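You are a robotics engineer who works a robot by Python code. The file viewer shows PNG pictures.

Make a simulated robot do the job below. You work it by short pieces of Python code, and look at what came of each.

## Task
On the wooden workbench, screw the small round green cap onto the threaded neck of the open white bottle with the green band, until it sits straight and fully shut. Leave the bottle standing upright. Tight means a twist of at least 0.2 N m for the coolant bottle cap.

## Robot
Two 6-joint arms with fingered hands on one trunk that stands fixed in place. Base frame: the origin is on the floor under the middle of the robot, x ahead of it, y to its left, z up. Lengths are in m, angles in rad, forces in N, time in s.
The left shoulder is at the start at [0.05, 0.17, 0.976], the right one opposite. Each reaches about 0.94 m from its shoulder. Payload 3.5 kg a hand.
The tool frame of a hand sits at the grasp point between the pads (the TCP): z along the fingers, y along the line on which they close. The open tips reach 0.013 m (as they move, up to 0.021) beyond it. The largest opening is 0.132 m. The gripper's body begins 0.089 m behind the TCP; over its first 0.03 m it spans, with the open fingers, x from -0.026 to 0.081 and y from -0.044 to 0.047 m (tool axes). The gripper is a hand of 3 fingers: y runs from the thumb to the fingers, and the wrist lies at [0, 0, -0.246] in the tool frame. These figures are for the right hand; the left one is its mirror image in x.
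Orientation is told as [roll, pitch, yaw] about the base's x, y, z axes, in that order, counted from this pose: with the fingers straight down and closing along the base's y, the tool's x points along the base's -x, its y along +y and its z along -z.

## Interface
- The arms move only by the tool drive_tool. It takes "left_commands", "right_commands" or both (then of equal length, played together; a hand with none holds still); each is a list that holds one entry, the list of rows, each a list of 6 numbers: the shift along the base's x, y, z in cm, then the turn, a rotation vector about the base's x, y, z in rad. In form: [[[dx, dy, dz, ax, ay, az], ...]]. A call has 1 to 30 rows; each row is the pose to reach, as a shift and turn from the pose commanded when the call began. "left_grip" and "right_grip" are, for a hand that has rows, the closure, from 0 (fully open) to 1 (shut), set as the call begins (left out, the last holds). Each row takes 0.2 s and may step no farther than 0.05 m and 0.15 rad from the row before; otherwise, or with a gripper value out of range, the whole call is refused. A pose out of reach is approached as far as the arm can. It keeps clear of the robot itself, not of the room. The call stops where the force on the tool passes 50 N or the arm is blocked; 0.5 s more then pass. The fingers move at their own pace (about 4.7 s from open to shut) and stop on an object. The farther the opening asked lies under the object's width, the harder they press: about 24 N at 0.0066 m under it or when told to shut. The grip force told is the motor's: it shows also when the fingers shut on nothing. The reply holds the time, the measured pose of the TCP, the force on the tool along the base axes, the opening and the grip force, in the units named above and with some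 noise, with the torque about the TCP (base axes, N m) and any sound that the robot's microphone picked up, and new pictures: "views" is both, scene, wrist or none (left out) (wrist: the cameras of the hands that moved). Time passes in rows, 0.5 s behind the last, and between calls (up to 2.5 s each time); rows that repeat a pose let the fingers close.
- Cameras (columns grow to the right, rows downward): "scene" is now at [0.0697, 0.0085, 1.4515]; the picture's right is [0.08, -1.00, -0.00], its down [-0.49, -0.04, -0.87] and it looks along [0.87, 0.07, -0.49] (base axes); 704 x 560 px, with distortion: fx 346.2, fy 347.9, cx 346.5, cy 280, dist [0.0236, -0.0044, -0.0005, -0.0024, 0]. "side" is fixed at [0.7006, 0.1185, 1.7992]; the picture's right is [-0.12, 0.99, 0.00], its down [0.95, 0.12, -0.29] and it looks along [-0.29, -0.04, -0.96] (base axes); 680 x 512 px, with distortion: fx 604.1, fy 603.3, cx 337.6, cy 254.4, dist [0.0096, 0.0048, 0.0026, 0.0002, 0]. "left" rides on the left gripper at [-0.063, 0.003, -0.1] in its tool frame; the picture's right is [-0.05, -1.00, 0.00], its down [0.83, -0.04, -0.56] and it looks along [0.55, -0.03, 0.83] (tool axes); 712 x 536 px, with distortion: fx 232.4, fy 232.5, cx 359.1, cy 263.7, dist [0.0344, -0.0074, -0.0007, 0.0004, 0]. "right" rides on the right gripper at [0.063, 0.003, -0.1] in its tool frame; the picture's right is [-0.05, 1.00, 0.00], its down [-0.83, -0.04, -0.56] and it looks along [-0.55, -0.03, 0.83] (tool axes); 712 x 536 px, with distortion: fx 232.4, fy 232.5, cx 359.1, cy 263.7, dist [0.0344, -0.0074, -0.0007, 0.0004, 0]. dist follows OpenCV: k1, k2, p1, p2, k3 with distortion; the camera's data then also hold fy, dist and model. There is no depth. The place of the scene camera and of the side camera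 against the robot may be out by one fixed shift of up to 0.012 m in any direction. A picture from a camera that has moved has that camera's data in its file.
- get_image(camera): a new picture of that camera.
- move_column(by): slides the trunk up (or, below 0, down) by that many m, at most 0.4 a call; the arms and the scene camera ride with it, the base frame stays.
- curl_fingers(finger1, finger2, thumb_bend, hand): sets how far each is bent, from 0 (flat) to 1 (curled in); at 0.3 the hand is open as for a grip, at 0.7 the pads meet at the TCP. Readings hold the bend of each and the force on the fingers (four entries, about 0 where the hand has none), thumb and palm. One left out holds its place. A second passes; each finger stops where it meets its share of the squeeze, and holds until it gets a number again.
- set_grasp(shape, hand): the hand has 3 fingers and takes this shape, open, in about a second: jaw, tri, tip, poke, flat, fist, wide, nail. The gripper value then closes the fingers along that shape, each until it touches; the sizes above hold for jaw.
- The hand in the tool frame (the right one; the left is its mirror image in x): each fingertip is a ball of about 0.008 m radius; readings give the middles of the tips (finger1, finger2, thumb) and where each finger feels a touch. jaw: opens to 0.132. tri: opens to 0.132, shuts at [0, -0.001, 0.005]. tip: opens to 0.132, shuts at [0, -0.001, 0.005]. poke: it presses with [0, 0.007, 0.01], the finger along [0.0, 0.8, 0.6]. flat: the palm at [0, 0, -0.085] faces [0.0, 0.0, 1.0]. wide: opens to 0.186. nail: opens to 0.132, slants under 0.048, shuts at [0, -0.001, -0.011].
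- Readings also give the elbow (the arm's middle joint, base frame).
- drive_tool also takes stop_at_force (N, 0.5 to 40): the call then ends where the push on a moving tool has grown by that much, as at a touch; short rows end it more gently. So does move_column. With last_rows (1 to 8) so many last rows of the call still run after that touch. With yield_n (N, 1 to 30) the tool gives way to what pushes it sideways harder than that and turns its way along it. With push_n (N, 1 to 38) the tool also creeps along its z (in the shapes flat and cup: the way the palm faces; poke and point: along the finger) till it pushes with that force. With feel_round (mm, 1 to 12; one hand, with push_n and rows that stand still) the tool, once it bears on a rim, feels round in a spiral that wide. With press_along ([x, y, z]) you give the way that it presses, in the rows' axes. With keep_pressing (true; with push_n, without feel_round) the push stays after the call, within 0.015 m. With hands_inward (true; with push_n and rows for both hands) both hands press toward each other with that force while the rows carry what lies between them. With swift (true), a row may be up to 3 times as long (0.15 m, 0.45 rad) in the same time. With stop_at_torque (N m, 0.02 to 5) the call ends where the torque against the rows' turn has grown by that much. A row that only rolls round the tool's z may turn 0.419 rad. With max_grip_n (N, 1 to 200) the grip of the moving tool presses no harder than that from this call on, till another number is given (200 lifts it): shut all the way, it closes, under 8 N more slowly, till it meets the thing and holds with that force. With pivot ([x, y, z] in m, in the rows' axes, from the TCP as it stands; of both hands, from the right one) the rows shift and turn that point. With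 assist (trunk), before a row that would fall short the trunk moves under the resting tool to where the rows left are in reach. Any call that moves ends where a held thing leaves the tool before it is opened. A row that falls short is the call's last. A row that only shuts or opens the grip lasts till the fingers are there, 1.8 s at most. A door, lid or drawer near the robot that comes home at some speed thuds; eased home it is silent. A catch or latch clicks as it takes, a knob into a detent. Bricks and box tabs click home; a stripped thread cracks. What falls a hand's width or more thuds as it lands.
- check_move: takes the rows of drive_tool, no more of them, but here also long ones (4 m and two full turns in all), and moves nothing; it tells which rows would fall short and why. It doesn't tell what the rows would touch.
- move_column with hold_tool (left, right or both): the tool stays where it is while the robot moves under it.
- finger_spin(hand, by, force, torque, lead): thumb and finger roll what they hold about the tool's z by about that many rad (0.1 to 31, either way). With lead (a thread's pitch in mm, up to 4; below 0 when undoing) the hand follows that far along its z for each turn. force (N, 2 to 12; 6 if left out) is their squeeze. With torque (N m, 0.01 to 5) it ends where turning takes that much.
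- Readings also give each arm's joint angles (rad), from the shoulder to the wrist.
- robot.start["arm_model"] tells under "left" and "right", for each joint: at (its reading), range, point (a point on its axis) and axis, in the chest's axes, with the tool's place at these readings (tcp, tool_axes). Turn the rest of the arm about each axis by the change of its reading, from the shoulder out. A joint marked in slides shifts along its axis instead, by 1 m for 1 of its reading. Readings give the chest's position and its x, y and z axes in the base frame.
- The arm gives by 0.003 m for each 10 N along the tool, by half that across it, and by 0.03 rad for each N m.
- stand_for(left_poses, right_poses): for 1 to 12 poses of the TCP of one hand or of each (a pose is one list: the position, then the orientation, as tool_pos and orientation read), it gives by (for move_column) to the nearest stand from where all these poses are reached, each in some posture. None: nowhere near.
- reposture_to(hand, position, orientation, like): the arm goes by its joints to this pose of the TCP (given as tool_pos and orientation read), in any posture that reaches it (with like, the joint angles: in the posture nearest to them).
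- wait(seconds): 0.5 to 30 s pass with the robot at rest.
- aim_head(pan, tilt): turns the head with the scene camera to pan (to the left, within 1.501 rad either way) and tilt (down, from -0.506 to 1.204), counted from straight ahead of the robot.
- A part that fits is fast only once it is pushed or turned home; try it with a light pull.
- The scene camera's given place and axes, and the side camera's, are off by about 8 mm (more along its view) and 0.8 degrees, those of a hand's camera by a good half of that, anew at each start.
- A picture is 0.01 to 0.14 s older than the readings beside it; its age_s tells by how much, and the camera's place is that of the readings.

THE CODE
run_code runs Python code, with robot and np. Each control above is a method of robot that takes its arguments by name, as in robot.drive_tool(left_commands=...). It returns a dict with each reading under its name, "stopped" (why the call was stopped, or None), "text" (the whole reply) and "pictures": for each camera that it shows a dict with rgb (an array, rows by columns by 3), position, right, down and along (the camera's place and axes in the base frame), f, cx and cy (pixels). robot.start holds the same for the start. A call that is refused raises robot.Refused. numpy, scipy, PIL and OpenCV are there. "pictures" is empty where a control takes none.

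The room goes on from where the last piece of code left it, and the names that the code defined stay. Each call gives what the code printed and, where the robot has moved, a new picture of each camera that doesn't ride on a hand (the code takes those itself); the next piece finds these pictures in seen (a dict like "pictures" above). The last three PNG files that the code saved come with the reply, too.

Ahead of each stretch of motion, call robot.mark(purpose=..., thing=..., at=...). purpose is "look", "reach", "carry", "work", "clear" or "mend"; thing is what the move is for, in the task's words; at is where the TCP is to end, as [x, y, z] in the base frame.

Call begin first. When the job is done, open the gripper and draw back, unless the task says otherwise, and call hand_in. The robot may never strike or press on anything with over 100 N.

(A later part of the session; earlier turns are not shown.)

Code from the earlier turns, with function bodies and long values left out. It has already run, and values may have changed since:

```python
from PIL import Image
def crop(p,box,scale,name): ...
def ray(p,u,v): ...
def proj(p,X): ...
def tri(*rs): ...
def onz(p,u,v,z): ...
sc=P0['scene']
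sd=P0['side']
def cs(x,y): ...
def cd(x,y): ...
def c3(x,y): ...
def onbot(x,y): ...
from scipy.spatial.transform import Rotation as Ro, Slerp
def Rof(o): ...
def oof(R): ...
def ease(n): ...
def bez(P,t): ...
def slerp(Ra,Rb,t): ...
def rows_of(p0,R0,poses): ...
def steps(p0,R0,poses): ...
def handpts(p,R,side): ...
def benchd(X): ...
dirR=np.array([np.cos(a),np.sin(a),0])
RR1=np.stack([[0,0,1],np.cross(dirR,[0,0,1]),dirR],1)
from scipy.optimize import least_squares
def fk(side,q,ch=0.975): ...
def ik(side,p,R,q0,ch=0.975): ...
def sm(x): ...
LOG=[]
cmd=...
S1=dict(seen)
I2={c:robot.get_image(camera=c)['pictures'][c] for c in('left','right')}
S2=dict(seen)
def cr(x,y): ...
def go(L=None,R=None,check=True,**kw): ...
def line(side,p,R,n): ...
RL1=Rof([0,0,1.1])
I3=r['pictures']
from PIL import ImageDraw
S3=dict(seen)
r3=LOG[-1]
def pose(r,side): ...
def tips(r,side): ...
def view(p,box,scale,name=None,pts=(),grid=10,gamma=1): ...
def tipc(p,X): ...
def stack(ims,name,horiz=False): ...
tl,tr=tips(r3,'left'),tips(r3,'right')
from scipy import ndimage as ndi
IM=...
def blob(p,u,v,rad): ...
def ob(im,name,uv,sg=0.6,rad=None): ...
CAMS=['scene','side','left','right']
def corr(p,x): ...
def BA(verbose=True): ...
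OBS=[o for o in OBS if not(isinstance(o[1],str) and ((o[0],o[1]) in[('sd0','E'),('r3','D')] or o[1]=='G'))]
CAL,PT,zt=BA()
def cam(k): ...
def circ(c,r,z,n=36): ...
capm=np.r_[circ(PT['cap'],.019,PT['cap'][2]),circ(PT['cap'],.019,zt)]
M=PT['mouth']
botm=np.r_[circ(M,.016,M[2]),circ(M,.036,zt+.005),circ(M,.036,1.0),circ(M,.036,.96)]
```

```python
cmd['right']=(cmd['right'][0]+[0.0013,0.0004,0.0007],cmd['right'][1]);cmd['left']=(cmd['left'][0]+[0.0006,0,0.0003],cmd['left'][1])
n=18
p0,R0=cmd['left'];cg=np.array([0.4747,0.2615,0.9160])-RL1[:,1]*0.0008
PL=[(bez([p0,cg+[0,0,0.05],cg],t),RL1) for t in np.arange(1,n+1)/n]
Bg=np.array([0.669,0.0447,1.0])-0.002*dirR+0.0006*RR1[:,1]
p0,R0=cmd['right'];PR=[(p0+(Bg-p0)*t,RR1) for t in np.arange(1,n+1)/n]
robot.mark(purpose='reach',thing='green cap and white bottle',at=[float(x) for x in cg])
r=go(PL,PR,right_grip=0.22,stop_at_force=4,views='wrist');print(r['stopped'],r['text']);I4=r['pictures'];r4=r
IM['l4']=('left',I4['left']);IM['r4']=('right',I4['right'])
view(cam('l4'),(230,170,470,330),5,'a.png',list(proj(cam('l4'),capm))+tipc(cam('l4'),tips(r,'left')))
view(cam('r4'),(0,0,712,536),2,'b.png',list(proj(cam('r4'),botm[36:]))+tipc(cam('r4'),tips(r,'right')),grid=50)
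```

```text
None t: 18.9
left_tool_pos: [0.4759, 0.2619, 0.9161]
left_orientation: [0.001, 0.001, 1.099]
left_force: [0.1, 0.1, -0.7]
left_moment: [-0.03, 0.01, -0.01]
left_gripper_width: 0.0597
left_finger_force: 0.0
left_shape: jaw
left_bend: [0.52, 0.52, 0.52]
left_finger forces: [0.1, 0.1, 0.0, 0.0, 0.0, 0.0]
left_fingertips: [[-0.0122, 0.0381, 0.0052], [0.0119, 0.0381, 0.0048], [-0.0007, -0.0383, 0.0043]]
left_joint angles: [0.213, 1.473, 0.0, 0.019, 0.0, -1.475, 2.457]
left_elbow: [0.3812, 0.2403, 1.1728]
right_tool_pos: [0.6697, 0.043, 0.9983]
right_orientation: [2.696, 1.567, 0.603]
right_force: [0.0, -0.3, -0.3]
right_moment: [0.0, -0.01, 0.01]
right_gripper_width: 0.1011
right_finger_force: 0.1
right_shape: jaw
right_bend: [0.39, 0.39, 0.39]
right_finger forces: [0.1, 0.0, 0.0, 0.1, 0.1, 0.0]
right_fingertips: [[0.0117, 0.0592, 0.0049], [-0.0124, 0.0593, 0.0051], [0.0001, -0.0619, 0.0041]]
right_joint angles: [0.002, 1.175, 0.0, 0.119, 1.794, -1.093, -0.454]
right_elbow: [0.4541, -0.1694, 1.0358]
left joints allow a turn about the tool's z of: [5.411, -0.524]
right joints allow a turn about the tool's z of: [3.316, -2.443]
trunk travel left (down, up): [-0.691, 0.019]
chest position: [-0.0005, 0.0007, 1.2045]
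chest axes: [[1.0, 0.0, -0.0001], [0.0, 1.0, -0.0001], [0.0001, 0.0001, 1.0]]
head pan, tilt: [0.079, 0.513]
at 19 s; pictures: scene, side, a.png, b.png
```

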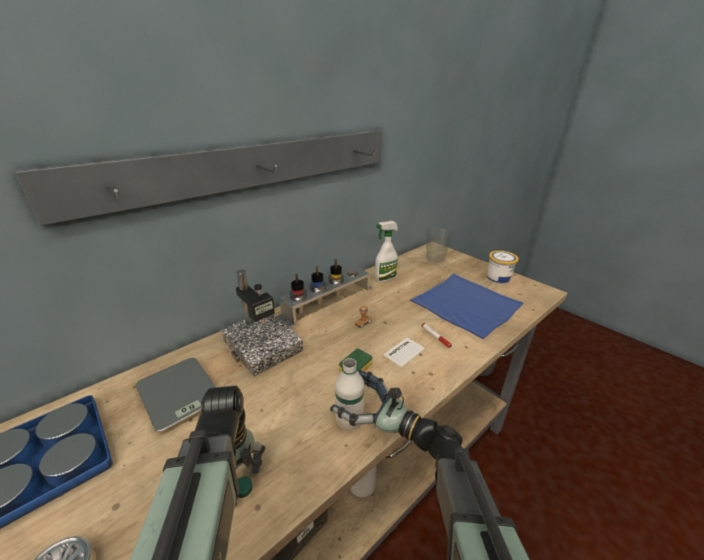

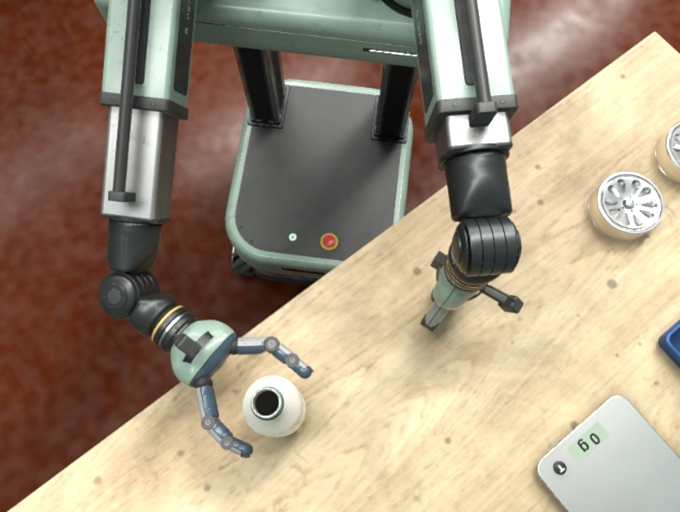

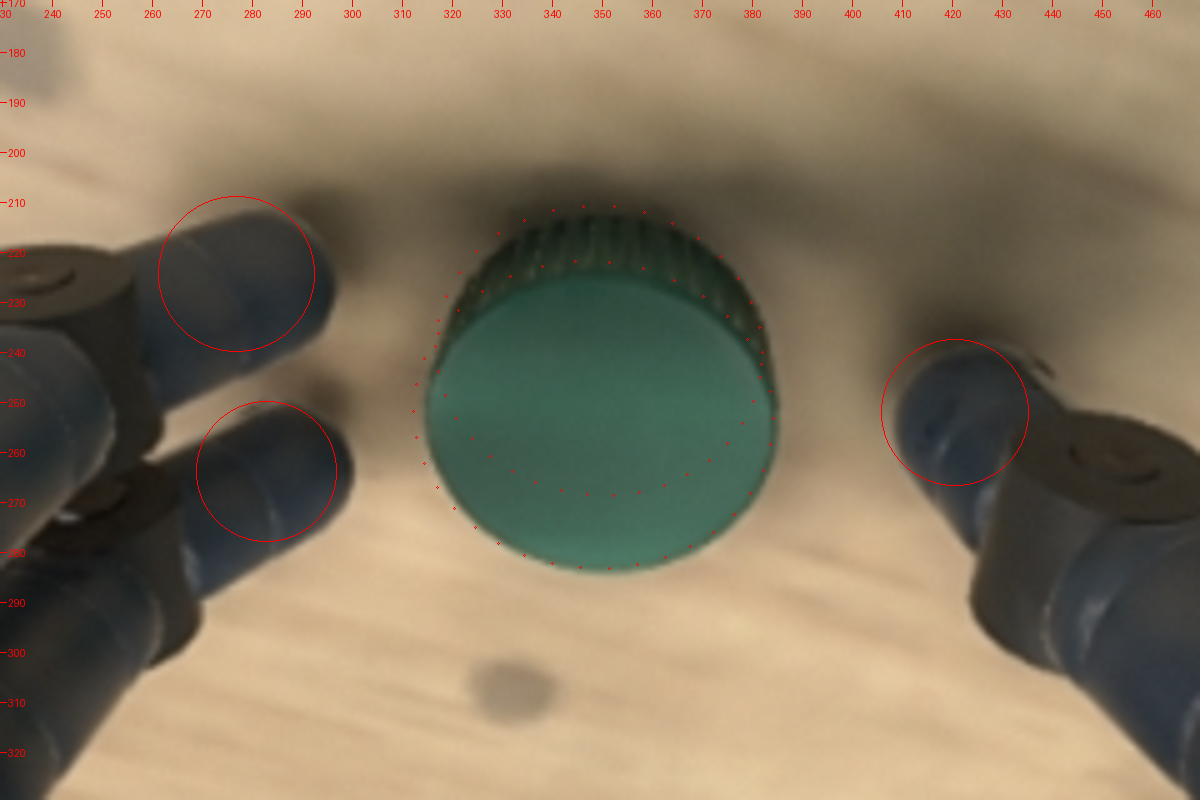

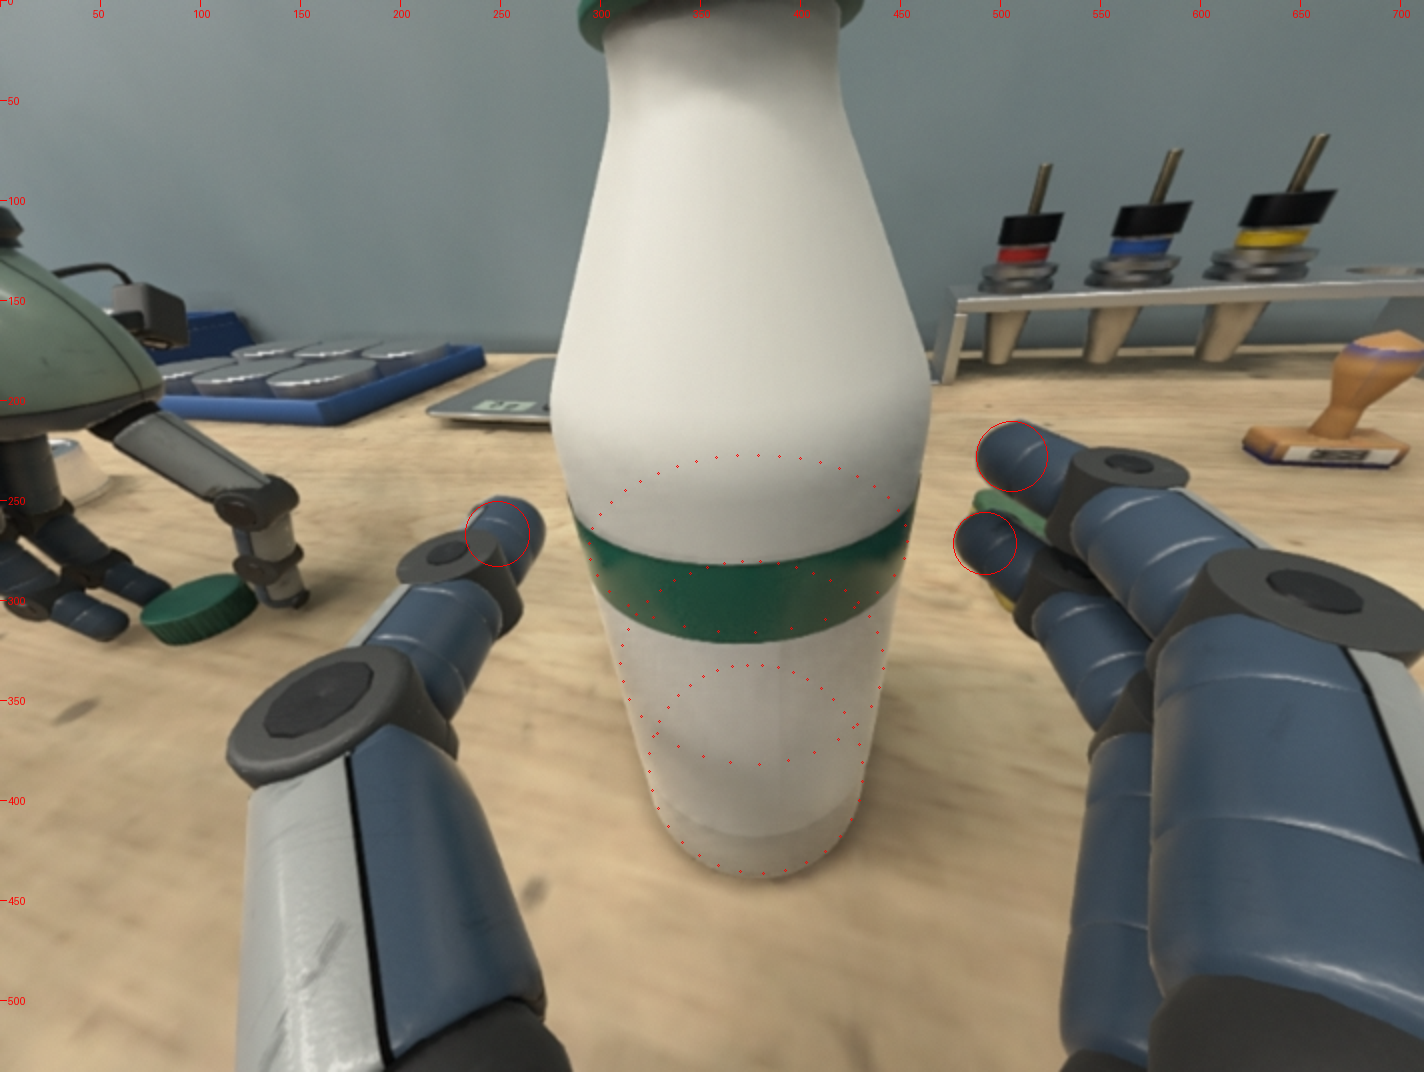

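```python
robot.mark(purpose='reach',thing='green cap and white bottle',at=[float(x) for x in cg])
r=go([cmd['left']]*8,[cmd['right']]*8,check=False,left_grip=1,right_grip=1,max_grip_n=18,views='wrist');print(r['stopped'],r['text']);I5=r['pictures'];r5=r
IM['l5']=('left',I5['left']);IM['r5']=('right',I5['right'])
view(cam('l5'),(230,170,470,330),5,'a.png',list(proj(cam('l5'),capm))+tipc(cam('l5'),tips(r,'left')))
view(cam('r5'),(0,0,712,536),2,'b.png',list(proj(cam('r5'),botm[36:]))+tipc(cam('r5'),tips(r,'right')),grid=50)
view(cam('r5'),(20,250,170,340),7,'c.png')
```

```text
None t: 23.1
left_tool_pos: [0.4767, 0.2619, 0.9173]
left_orientation: [0.001, 0.001, 1.099]
left_force: [-0.5, -1.0, 0.6]
left_mean force: [-0.05, -0.12, 0.12]
left_moment: [0.0, -0.01, 0.0]
left_gripper_width: 0.0301
left_finger_force: 18.1
left_shape: jaw
left_bend: [0.62, 0.61, 0.61]
left_finger forces: [7.8, 8.8, 0.0, 0.1, 15.9, 0.0]
left_fingertips: [[-0.0116, 0.0226, 0.0052], [0.0116, 0.0237, 0.0051], [-0.0002, -0.0227, 0.0028]]
left_touch: [[-0.0086, 0.0169, 0.0047], [0.0093, 0.0187, 0.0044], [-0.0002, -0.0173, 0.0029]]
left_joint angles: [0.213, 1.475, 0.0, 0.019, 0.0, -1.478, 2.456]
left_elbow: [0.3789, 0.2418, 1.1754]
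right_tool_pos: [0.6685, 0.0429, 0.9994]
right_orientation: [2.561, 1.569, 0.467]
right_force: [0.8, -0.5, 0.1]
right_mean force: [0.21, -0.01, 0.09]
right_moment: [0.02, 0.0, -0.01]
right_gripper_width: 0.0638
right_finger_force: 17.4
right_shape: jaw
right_bend: [0.52, 0.52, 0.49]
right_finger forces: [8.6, 8.7, 0.0, 0.1, 17.1, 0.0]
right_fingertips: [[0.0116, 0.0386, 0.005], [-0.012, 0.0378, 0.0057], [0.0001, -0.0436, 0.0038]]
right_touch: [[0.012, 0.0322, 0.006], [-0.0114, 0.0321, 0.0066], [-0.0004, -0.0372, 0.0028]]
right_joint angles: [0.003, 1.175, 0.0, 0.117, 1.792, -1.094, -0.452]
right_elbow: [0.453, -0.1737, 1.0394]
left joints allow a turn about the tool's z of: [5.411, -0.524]
right joints allow a turn about the tool's z of: [3.316, -2.443]
trunk travel left (down, up): [-0.691, 0.019]
chest position: [-0.0003, 0.0007, 1.2044]
chest axes: [[1.0, 0.0, -0.0003], [0.0, 1.0, -0.0002], [0.0003, 0.0002, 1.0]]
head pan, tilt: [0.079, 0.513]
at 23 s; pictures: scene, side, a.png, b.png, c.png
```

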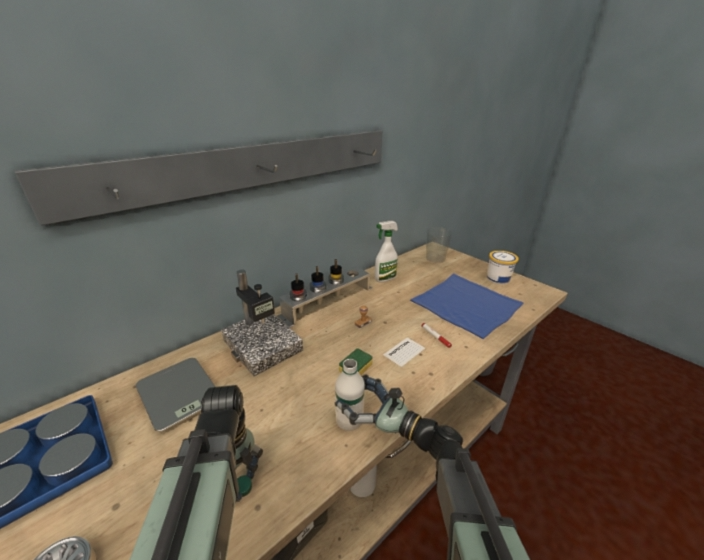

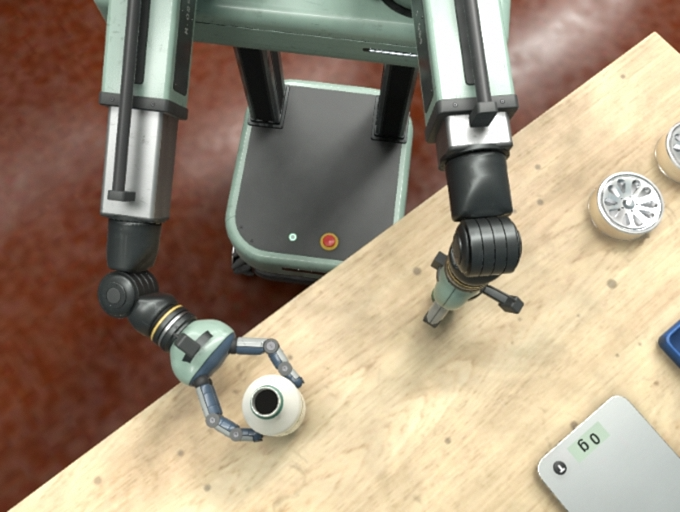

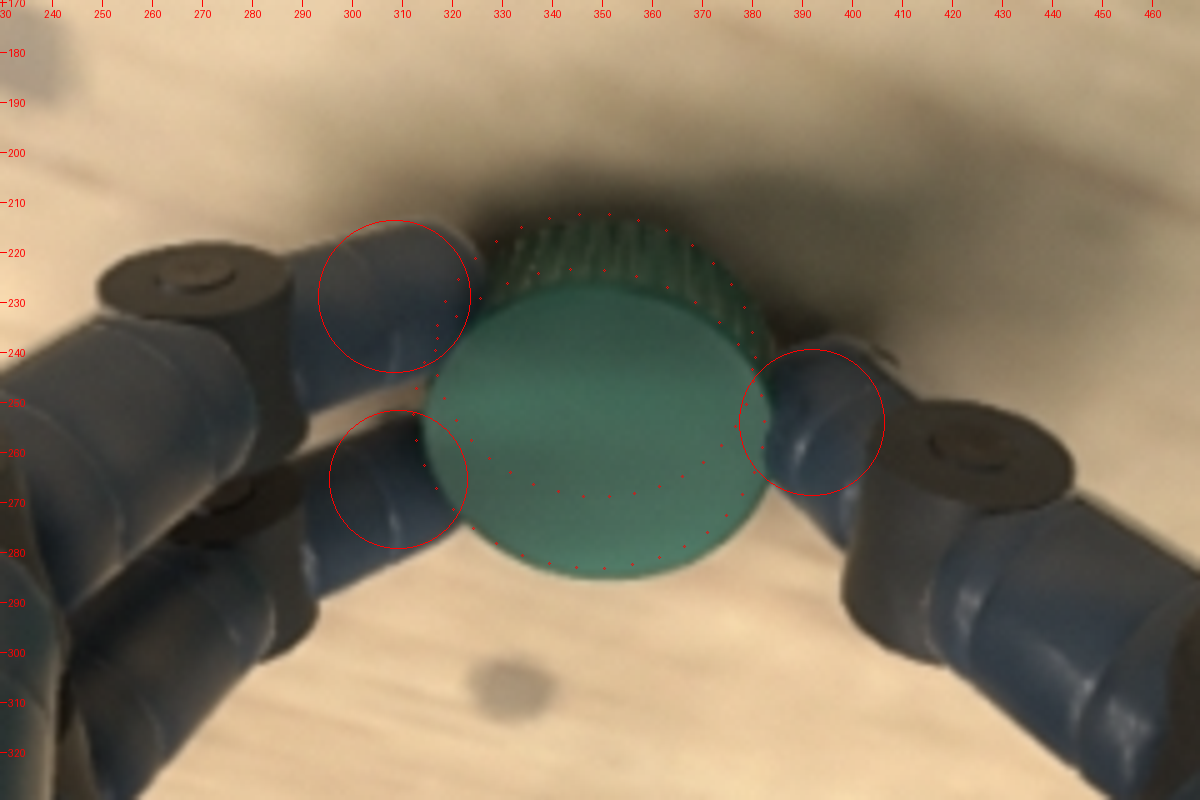

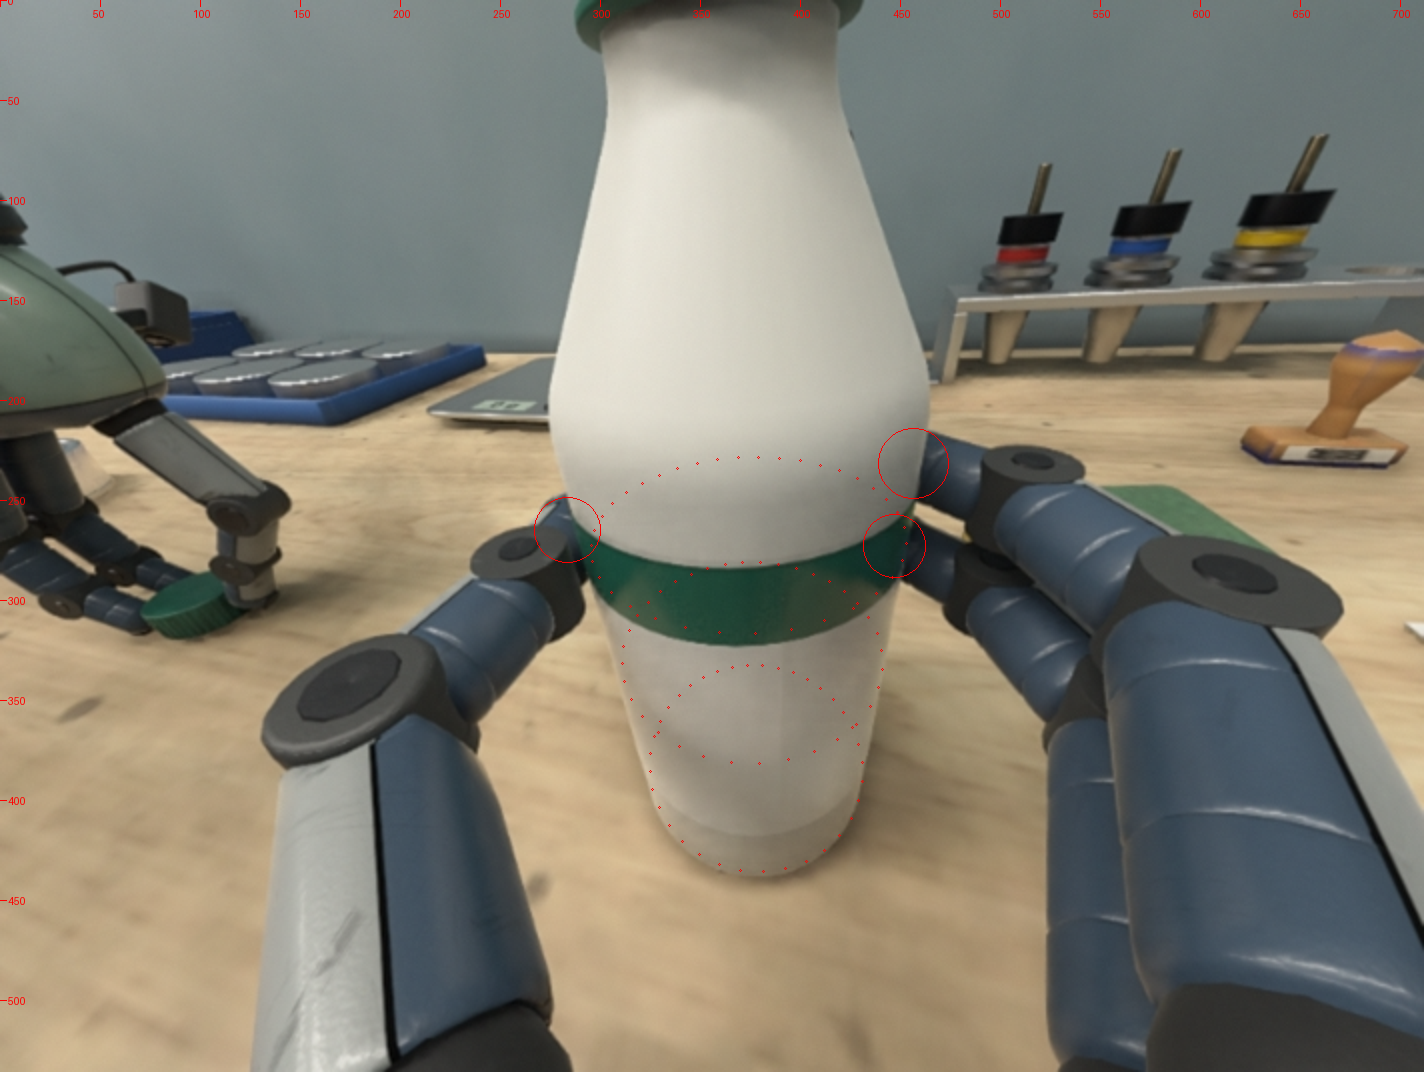

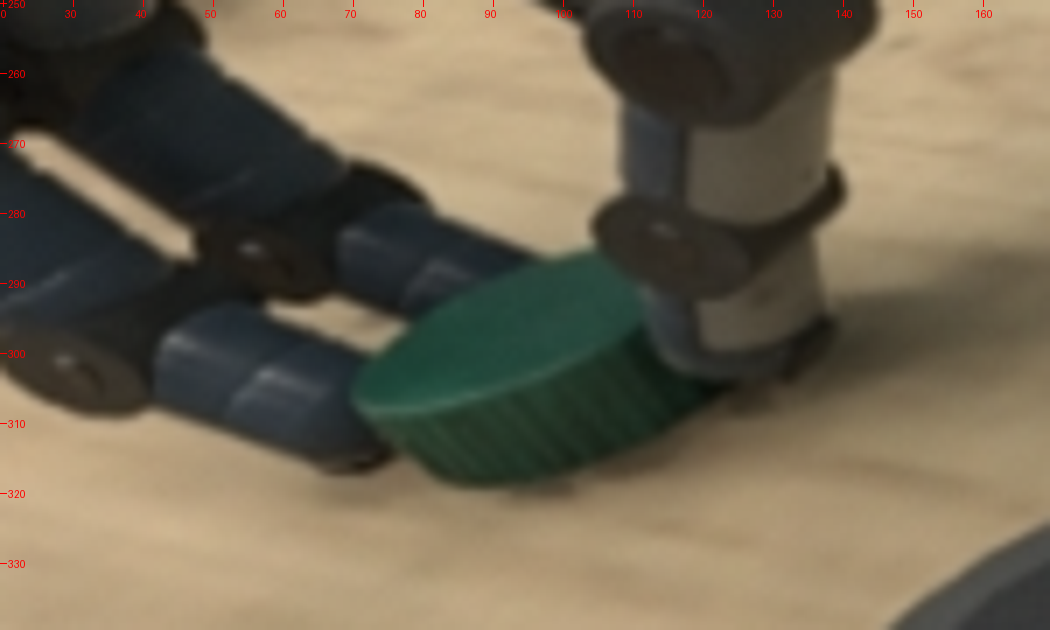

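```python
def avgimg(c,n=5):
    ps=[robot.get_image(camera=c)['pictures'][c] for _ in range(n)];q=dict(ps[0])
    for k in('rgb','position','right','down','along'): q[k]=np.mean([np.asarray(p[k],float) for p in ps],0)
    return q
IM['l5']=('left',avgimg('left'));IM['r5']=('right',avgimg('right'))
def samepose(k,k2):
    q=cam(k2);q['rgb']=IM[k][1]['rgb'];return q
def ring(x,r,dz,t):
    R=Ro.from_rotvec([x[3],x[4],0]).as_matrix();return x[:3]+np.c_[r*np.cos(t),r*np.sin(t),np.full(len(t),dz)]@R.T
def edges(p,x,r,dz,t,w=3.0):
    uv=proj(p,ring(x,r,dz,t));tg=proj(p,ring(x,r,dz,t+1e-3))-uv;tg/=np.linalg.norm(tg,axis=1)[:,None];nn=np.c_[tg[:,1],-tg[:,0]]
    im=np.asarray(p['rgb'],float);ss=np.arange(-w-1,w+1.01,.1);out=[]
    ch=[ndi.gaussian_filter(im[...,c],.6) for c in range(3)]
    for a,b in zip(uv,nn):
        pts=a+ss[:,None]*b;pr=np.stack([ndi.map_coordinates(c,[pts[:,1],pts[:,0]],order=1) for c in ch],1)
        g=np.linalg.norm(ndi.gaussian_filter1d(pr,4,axis=0,order=1),axis=1);g[:10]=0;g[-10:]=0;out.append(pts[np.argmax(g)])
    return np.array(out),nn
def fitrings(spec,x0,free,its=(3,2,1.5)):
    # x: cx,cy,cz,tx,ty,r,h
    x=np.array(x0,float)
    for w in its:
        E=[edges(p,x,x[5],-x[6]*lo,t,w) for p,lo,t in spec]
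        def f(y):
            z=x.copy();z[free]=y
            return np.concatenate([((proj(p,ring(z,z[5],-z[6]*lo,t))-e)*nn).sum(1) for (p,lo,t),(e,nn) in zip(spec,E)])
        R=least_squares(f,x[free],loss='cauchy',f_scale=.4,x_scale=.001);x[free]=R.x
    return x,E,np.median(np.abs(R.fun))
dg=lambda a,b,n=24:np.radians(np.linspace(a,b,n))
x0=[0.4747,0.2615,0.916,0,0,0.0187,0.0145]
sp=lambda l,r_:[(l,0,np.r_[dg(10,120),dg(190,305)]),(r_,0,dg(-140,-50)),(r_,0,dg(130,215)),(r_,1,dg(-125,-45))]
l4,r4c=samepose('l4','l5'),samepose('r4','r5')
x4,E4,e=fitrings(sp(l4,r4c),x0,[0,1,2,3,4,5,6]);print(x4,e)
x5,E5,e=fitrings(sp(cam('l5'),cam('r5')),x4+[0,0,.002,0,0,0,0],[0,1,2,3,4]);print(x5,e)
stack([view(l4,(300,200,400,300),6,None,E4[0][0]),view(cam('l5'),(300,200,400,300),6,None,E5[0][0])],'a.png',True)
stack([view(r4c,(60,275,140,330),9,None,np.concatenate([e[0] for e in E4[1:]]),gamma=.7),view(cam('r5'),(60,275,140,330),9,None,np.concatenate([e[0] for e in E5[1:]]),gamma=.7)],'b.png',True)
print(IM['l5'][1]['position'],IM['l5'][1]['position']-RL1@np.array([-0.063,0.003,-0.1]))
```

```text
[ 0.4756  0.2605  0.9168  0.0169 -0.0105  0.0188  0.0148] 0.10783089160370381
[ 0.4758  0.2608  0.9192  0.0259 -0.0443  0.0188  0.0148] 0.2823052386031034
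[0.5035 0.3203 1.018 ] [0.4776 0.2628 0.918 ]
at 23 s; pictures: a.png, b.png
```

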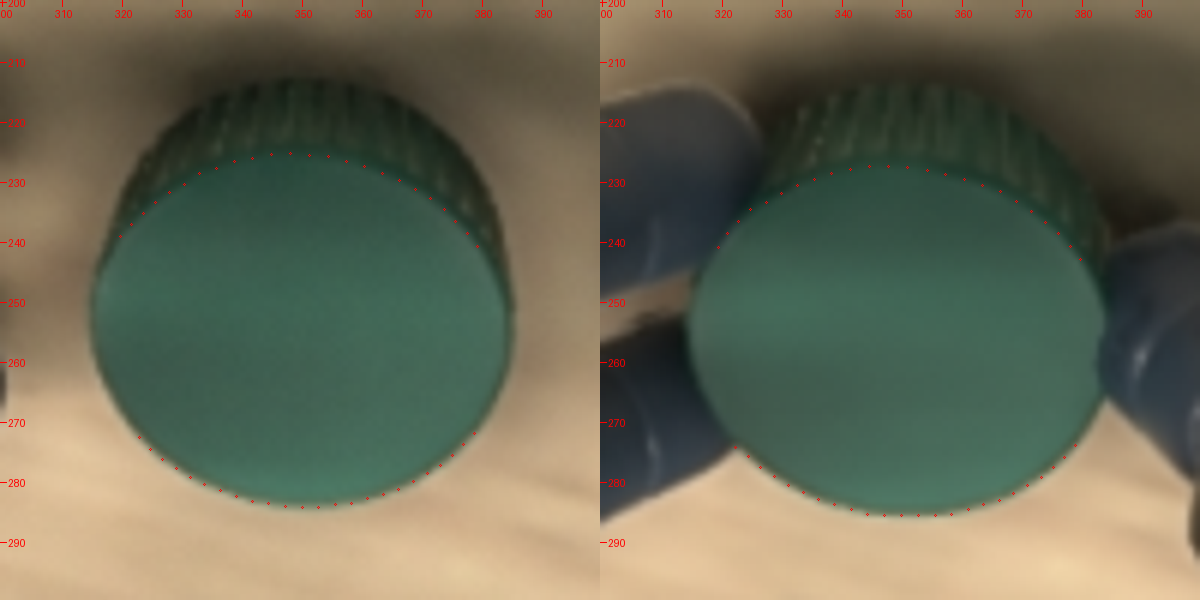

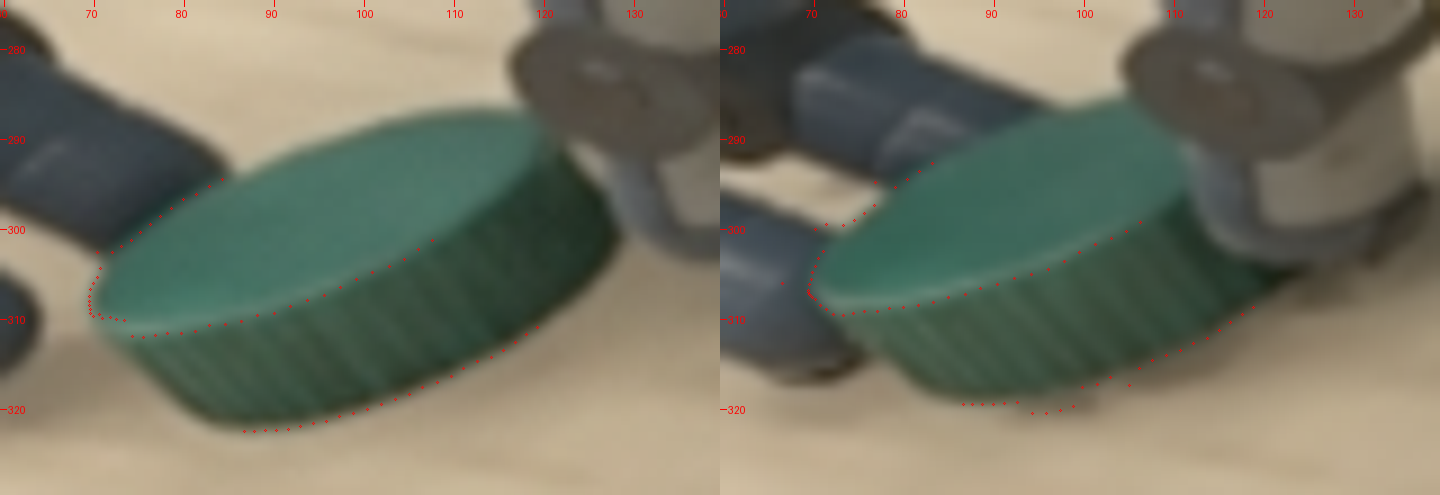

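```python
sp=lambda l,r_:[(l,0,np.r_[dg(10,120),dg(190,305)]),(r_,0,dg(-135,-55)),(r_,1,dg(-135,-105,8)),(r_,0,dg(95,112,6)),(r_,0,dg(160,180,6))]
xa,Ea,e=fitrings(sp(l4,r4c),x4,[0,1,2,3,4],its=(1.5,1,1));print(xa,e)
xb,Eb,e=fitrings(sp(cam('l5'),cam('r5')),x5,[0,1,2,3,4],its=(1.5,1,1));print(xb,e,xb-xa)
sp2=lambda l:[(l,0,np.r_[dg(10,120),dg(190,305)]),(l,1,dg(10,100))]
xc,Ec,e=fitrings(sp2(l4),x4,[0,1,2,3,4],its=(1.5,1,1));print(xc,e)
xd,Ed,e=fitrings(sp2(cam('l5')),x5,[0,1,2,3,4],its=(1.5,1,1));print(xd,e,xd-xc)
IM['sd5']=('side',avgimg('side',3))
for k in('sd0','sd5'):
    xm,Em,e=fitrings([(cam(k),0,dg(0,350))],[*M,0,0,0.0138,0],[0,1,5],its=(1.5,1,1));print(k,xm,e)
stack([view(l4,(300,200,400,300),6,None,np.concatenate([e[0] for e in Ec]),gamma=.6),view(cam('l5'),(300,200,400,300),6,None,np.concatenate([e[0] for e in Ed]),gamma=.6)],'a.png',True)
print(cmd['left'][0])
```

```text
[ 0.4755  0.2604  0.9167  0.0094 -0.0121  0.0188  0.0148] 0.10262637437134514
[ 0.4759  0.2611  0.9197  0.0387 -0.0421  0.0188  0.0148] 0.19154229926256305 [ 0.0004  0.0006  0.0031  0.0293 -0.03    0.      0.    ]
[ 0.4761  0.2619  0.9192  0.0428 -0.039   0.0188  0.0148] 0.19903561058012081
[ 0.4762  0.2618  0.921   0.0576 -0.0547  0.0188  0.0148] 0.20156094069956448 [ 0.0001 -0.0001  0.0018  0.0148 -0.0157  0.      0.    ]
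sd0 [0.6689 0.0445 1.0997 0.     0.     0.014  0.    ] 0.11174556337801864
sd5 [0.6677 0.0433 1.0997 0.     0.     0.014  0.    ] 0.1679099700176253
[0.4754 0.2611 0.916 ]
at 23 s; pictures: a.png
```

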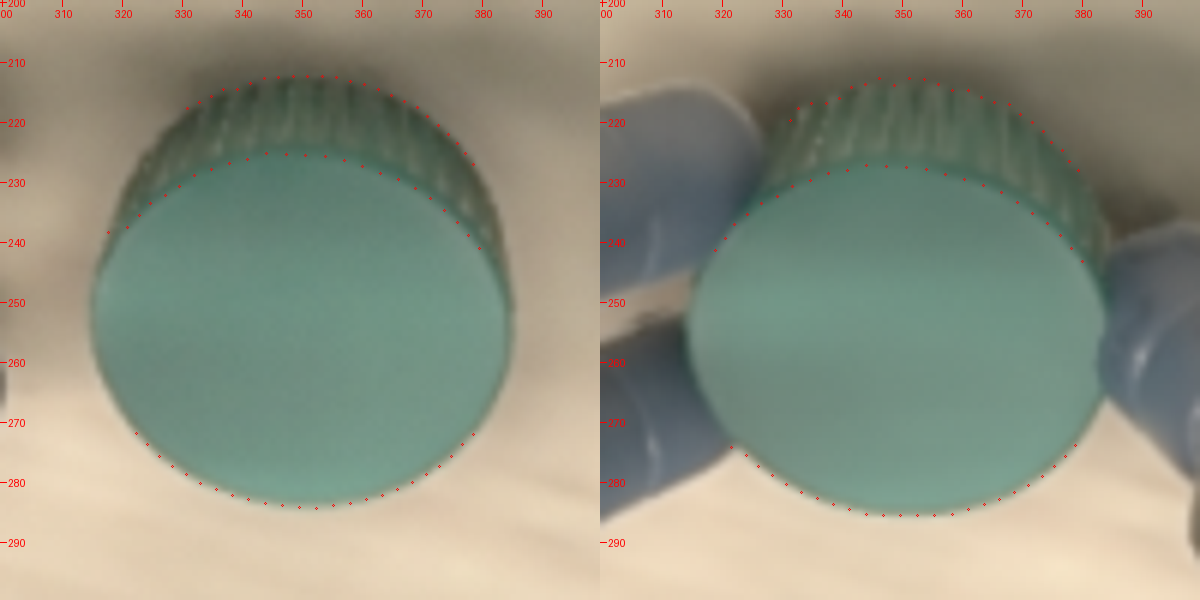

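```python
Mo=np.array([0.6677,0.0433,1.0997]);tilt=Ro.from_rotvec([-0.014,0.023,0]).as_matrix()
RL2=tilt@Rof([0,0,1.13])
capb=RL1.T@np.array([0.0008,0,-0.0116])   # cap's lower rim centre in the commanded tool frame
capn=RL1.T@Ro.from_rotvec([0.018,-0.027,0]).as_matrix()[:,2]
p0,R0=cmd['left'];tg=Mo+[-0.02,0.012,0.045]-RL2@capb
PL=[(bez([p0,p0+[0,0,0.19],[0.54,0.16,1.2],tg],t),slerp(R0,RL2,t)) for t in ease(20)]
print(steps(p0,R0,PL))
robot.mark(purpose='carry',thing='green cap',at=[float(x) for x in Mo-RL2@capb])
r=go(PL,None);print(r['stopped'],r['text']);r6=r
IM['l6']=('left',avgimg('left'))
view(cam('l6'),(290,150,470,300),6,'a.png',list(proj(cam('l6'),circ(Mo,.016,Mo[2]))))
view(cam('l6'),(0,0,712,536),1,'b.png',grid=0)
```

```text
(np.float64(0.029845842995361537), 0.0030132184173339667)
None t: 27.6
left_tool_pos: [0.6466, 0.0563, 1.1576]
left_orientation: [0.013, 0.021, 1.127]
left_force: [0.2, -0.6, -0.6]
left_moment: [0.01, -0.02, 0.01]
left_gripper_width: 0.0301
left_finger_force: 17.9
left_shape: jaw
left_bend: [0.62, 0.61, 0.61]
left_finger forces: [7.8, 8.6, 0.0, 0.0, 16.1, 0.0]
left_fingertips: [[-0.0116, 0.0226, 0.0052], [0.0116, 0.0237, 0.0051], [-0.0002, -0.0227, 0.0028]]
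left_touch: [[-0.0089, 0.018, 0.0047], [0.0088, 0.0185, 0.0048], [-0.0005, -0.0172, 0.004]]
left_joint angles: [-0.182, 1.885, 0.0, 0.222, 0.016, -1.901, 2.885]
left_elbow: [0.5578, 0.0743, 1.3724]
right_tool_pos: [0.6689, 0.043, 0.9992]
right_orientation: [2.798, 1.566, 0.702]
right_force: [-1.1, -0.3, -0.6]
right_moment: [-0.03, -0.02, 0.02]
right_gripper_width: 0.0638
right_finger_force: 17.3
right_shape: jaw
right_bend: [0.52, 0.52, 0.49]
right_finger forces: [8.6, 8.6, 0.0, 0.1, 17.5, 0.1]
right_fingertips: [[0.0116, 0.0386, 0.005], [-0.012, 0.0378, 0.0057], [0.0001, -0.0436, 0.0038]]
right_touch: [[0.0115, 0.0313, 0.0052], [-0.0108, 0.0315, 0.0053], [-0.0006, -0.037, 0.0035]]
right_joint angles: [0.002, 1.175, 0.0, 0.119, 1.794, -1.094, -0.454]
right_elbow: [0.4539, -0.1736, 1.0377]
left joints allow a turn about the tool's z of: [5.76, 0.0]
trunk travel left (down, up): [-0.691, 0.019]
chest position: [-0.0002, 0.0004, 1.2045]
chest axes: [[1.0, 0.0, -0.0004], [0.0, 1.0, 0.0001], [0.0004, -0.0001, 1.0]]
head pan, tilt: [0.079, 0.513]
at 28 s; pictures: scene, side, a.png, b.png
```

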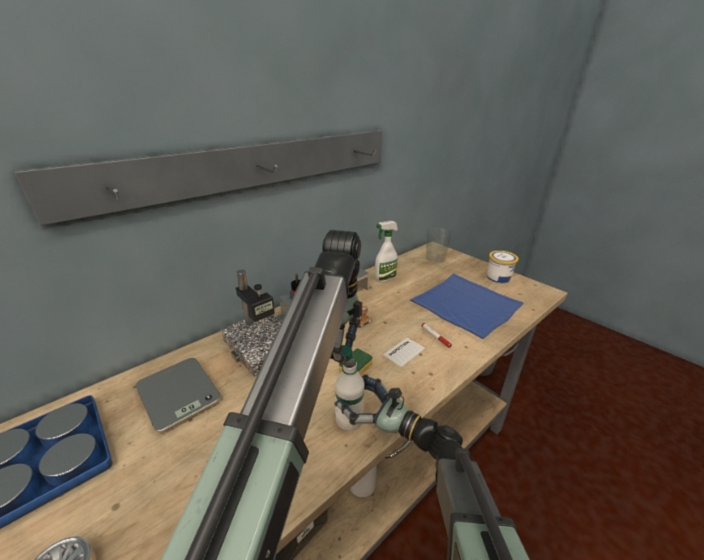

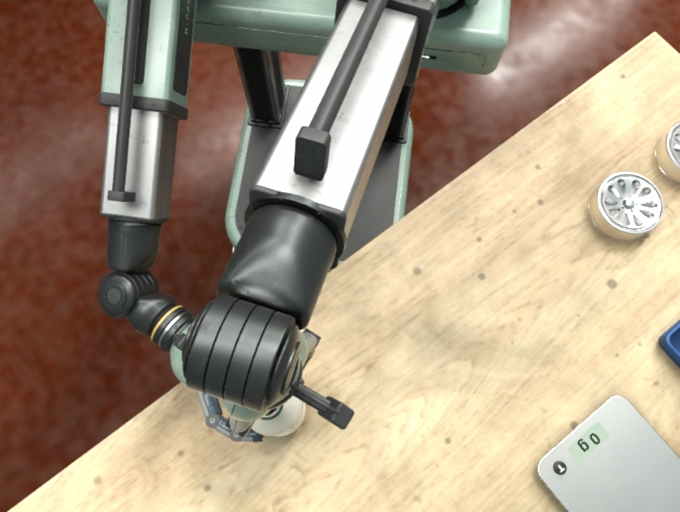

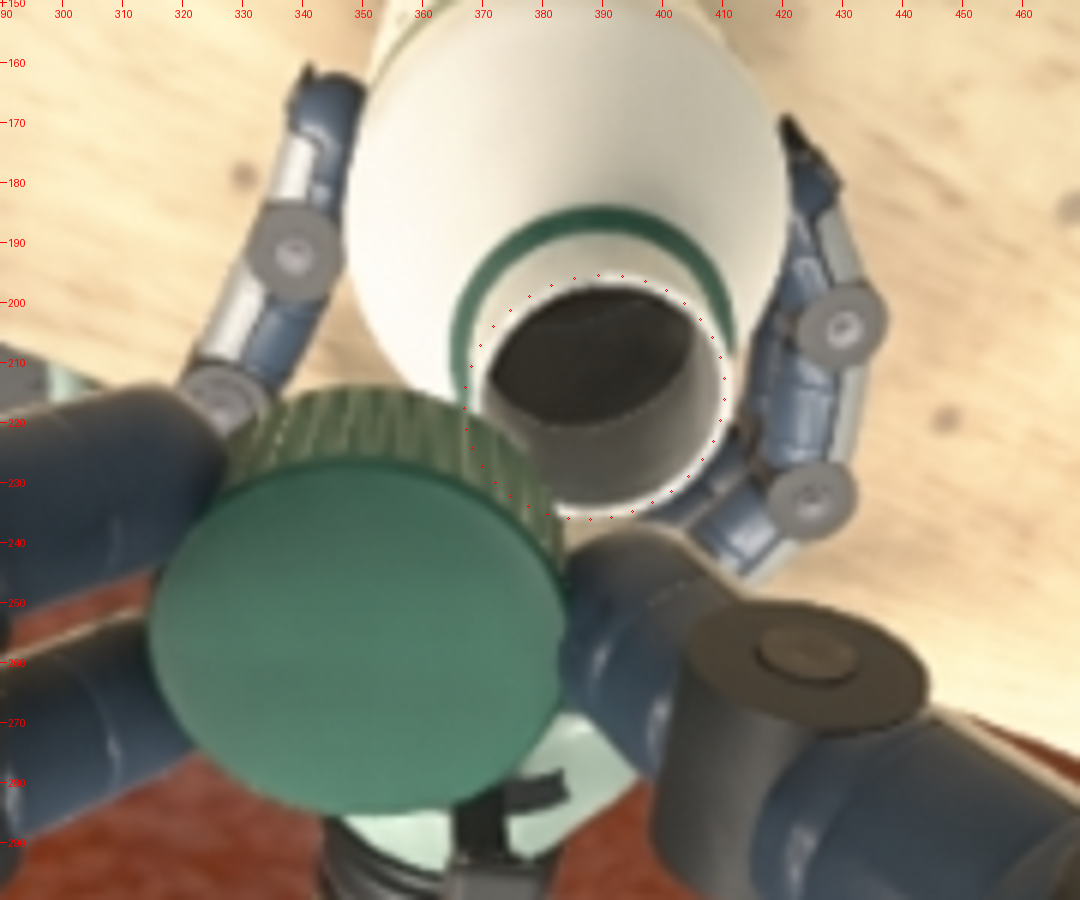

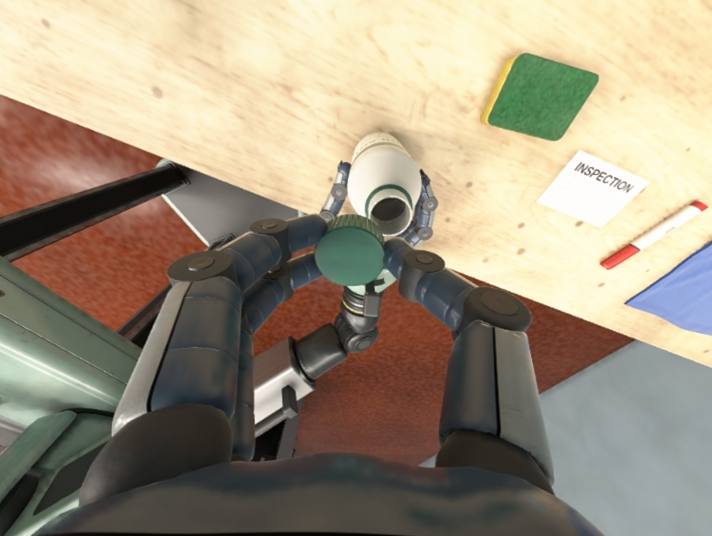

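```python
l6=cam('l6')
xm,Em,e=fitrings([(l6,0,dg(-120,150,50))],[*Mo,0,0,0.0142,0],[0,1,5],its=(2,1,1));print('mouth',xm,e)
pc,Rc=cmd['left'];ct=pc+Rc@capb+[0,0,0.0148]
xc,Ec,e=fitrings([(l6,0,np.r_[dg(10,120),dg(190,305)])],[*ct,0.004,-0.004,0.0188,0.0148],[0,1,5],its=(2.5,1.5,1));print('cap',xc,e,'cmd',ct)
# the cap as fitted by two cameras at pick-up, carried along with the hand camera
A5=np.stack([cam('l5')[k] for k in('right','down','along')],1);A6=np.stack([l6[k] for k in('right','down','along')],1)
ct2=l6['position']+A6@A5.T@(np.array([0.4758,0.2609,0.9194])-cam('l5')['position']);print('cap carried',ct2)
print('tcp by cam',IM['l6'][1]['position']-Rc@np.array([-0.063,0.003,-0.1]),pc)
xr,Er,e=fitrings([(l6,0,dg(-10,130,30))],[*xm[:2],1.081,0,0,0.0192,0],[2,5],its=(2,1,1));print('ring',xr,e)
view(l6,(300,170,430,295),8,'a.png',np.r_[Em[0][0],Ec[0][0],Er[0][0]])
```

```text
mouth [0.6686 0.0434 1.0997 0.     0.     0.0144 0.    ] 0.09755274471972837
cap [ 0.645   0.0553  1.1595  0.004  -0.004   0.0189  0.0148] 0.21811572485343472 cmd [0.6477 0.0553 1.1595]
cap carried [0.6443 0.0544 1.1587]
tcp by cam [0.6454 0.056  1.1576] [0.6472 0.0554 1.1563]
ring [0.6686 0.0434 1.0833 0.     0.     0.0189 0.    ] 0.08787465085002201
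at 28 s; pictures: a.png
```

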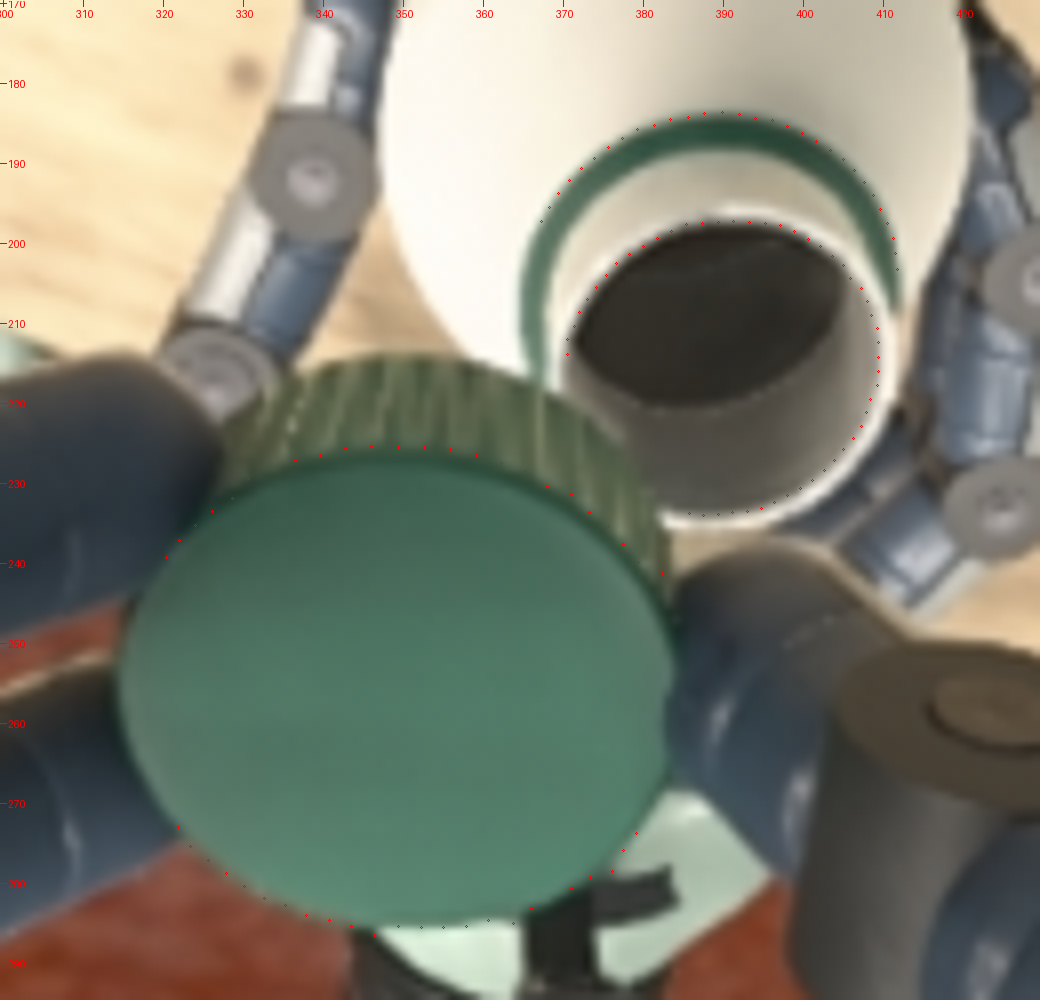

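```python
p0,R0=cmd['left'];tg=p0+[0.0238,-0.0113,-0.040]
PL=[(bez([p0,tg+[0,0,0.028],tg],t),R0) for t in ease(8)]
robot.mark(purpose='carry',thing='green cap',at=[float(x) for x in tg])
r=go(PL,None);r7=r
def brief(r):
    print('stopped',r['stopped'])
    for l in r['text'].split('\n'):
        if not any(k in l for k in('shape','bend:','elbow','trunk travel','chest','head pan','right_joint','right_fingertips','right_touch')): print(l)
brief(r)
IM['l7']=('left',avgimg('left'));l7=cam('l7');IM['sc7']=('scene',avgimg('scene'))
xr7,Er,e=fitrings([(l7,0,dg(15,115,30))],xr,[0,1],its=(3,1.5,1));print('ring',xr7,e)
xc7,Ec,e=fitrings([(l7,0,np.r_[dg(10,120),dg(190,305)])],xc+[0.0238,-0.0113,-0.04,0,0,0,0],[0,1],its=(2.5,1.5,1));print('cap',xc7,e)
view(l7,(290,160,420,295),7,'a.png',np.r_[Ec[0][0],Er[0][0]])
view(cam('sc7'),(315,325,395,405),10,'b.png')
```

```text
stopped None
t: 29.6
left_tool_pos: [0.6706, 0.0444, 1.1175]
left_orientation: [0.013, 0.021, 1.127]
left_force: [0.3, 1.1, 0.5]
left_moment: [-0.02, 0.0, -0.01]
left_gripper_width: 0.0301
left_finger_force: 18.2
left_finger forces: [7.8, 8.6, 0.0, 0.1, 16.0, 0.1]
left_fingertips: [[-0.0116, 0.0226, 0.0052], [0.0116, 0.0237, 0.0051], [-0.0002, -0.0227, 0.0028]]
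left_touch: [[-0.009, 0.0166, 0.004], [0.0088, 0.0201, 0.0047], [0.0003, -0.0164, 0.0036]]
left_joint angles: [-0.194, 1.813, 0.0, 0.236, 0.016, -1.829, 2.894]
right_tool_pos: [0.6689, 0.043, 0.9992]
right_orientation: [2.785, 1.569, 0.691]
right_force: [-0.3, 0.4, 0.5]
right_moment: [-0.01, 0.04, 0.03]
right_gripper_width: 0.0638
right_finger_force: 18.0
right_finger forces: [8.6, 8.6, 0.1, 0.0, 17.4, 0.1]
left joints allow a turn about the tool's z of: [5.76, 0.0]
ring [0.6693 0.0441 1.0833 0.     0.     0.0189 0.    ] 0.0875832708978748
cap [ 0.6695  0.0435  1.1195  0.004  -0.004   0.0189  0.0148] 0.2885500098263709
at 30 s; pictures: scene, side, a.png, b.png
```

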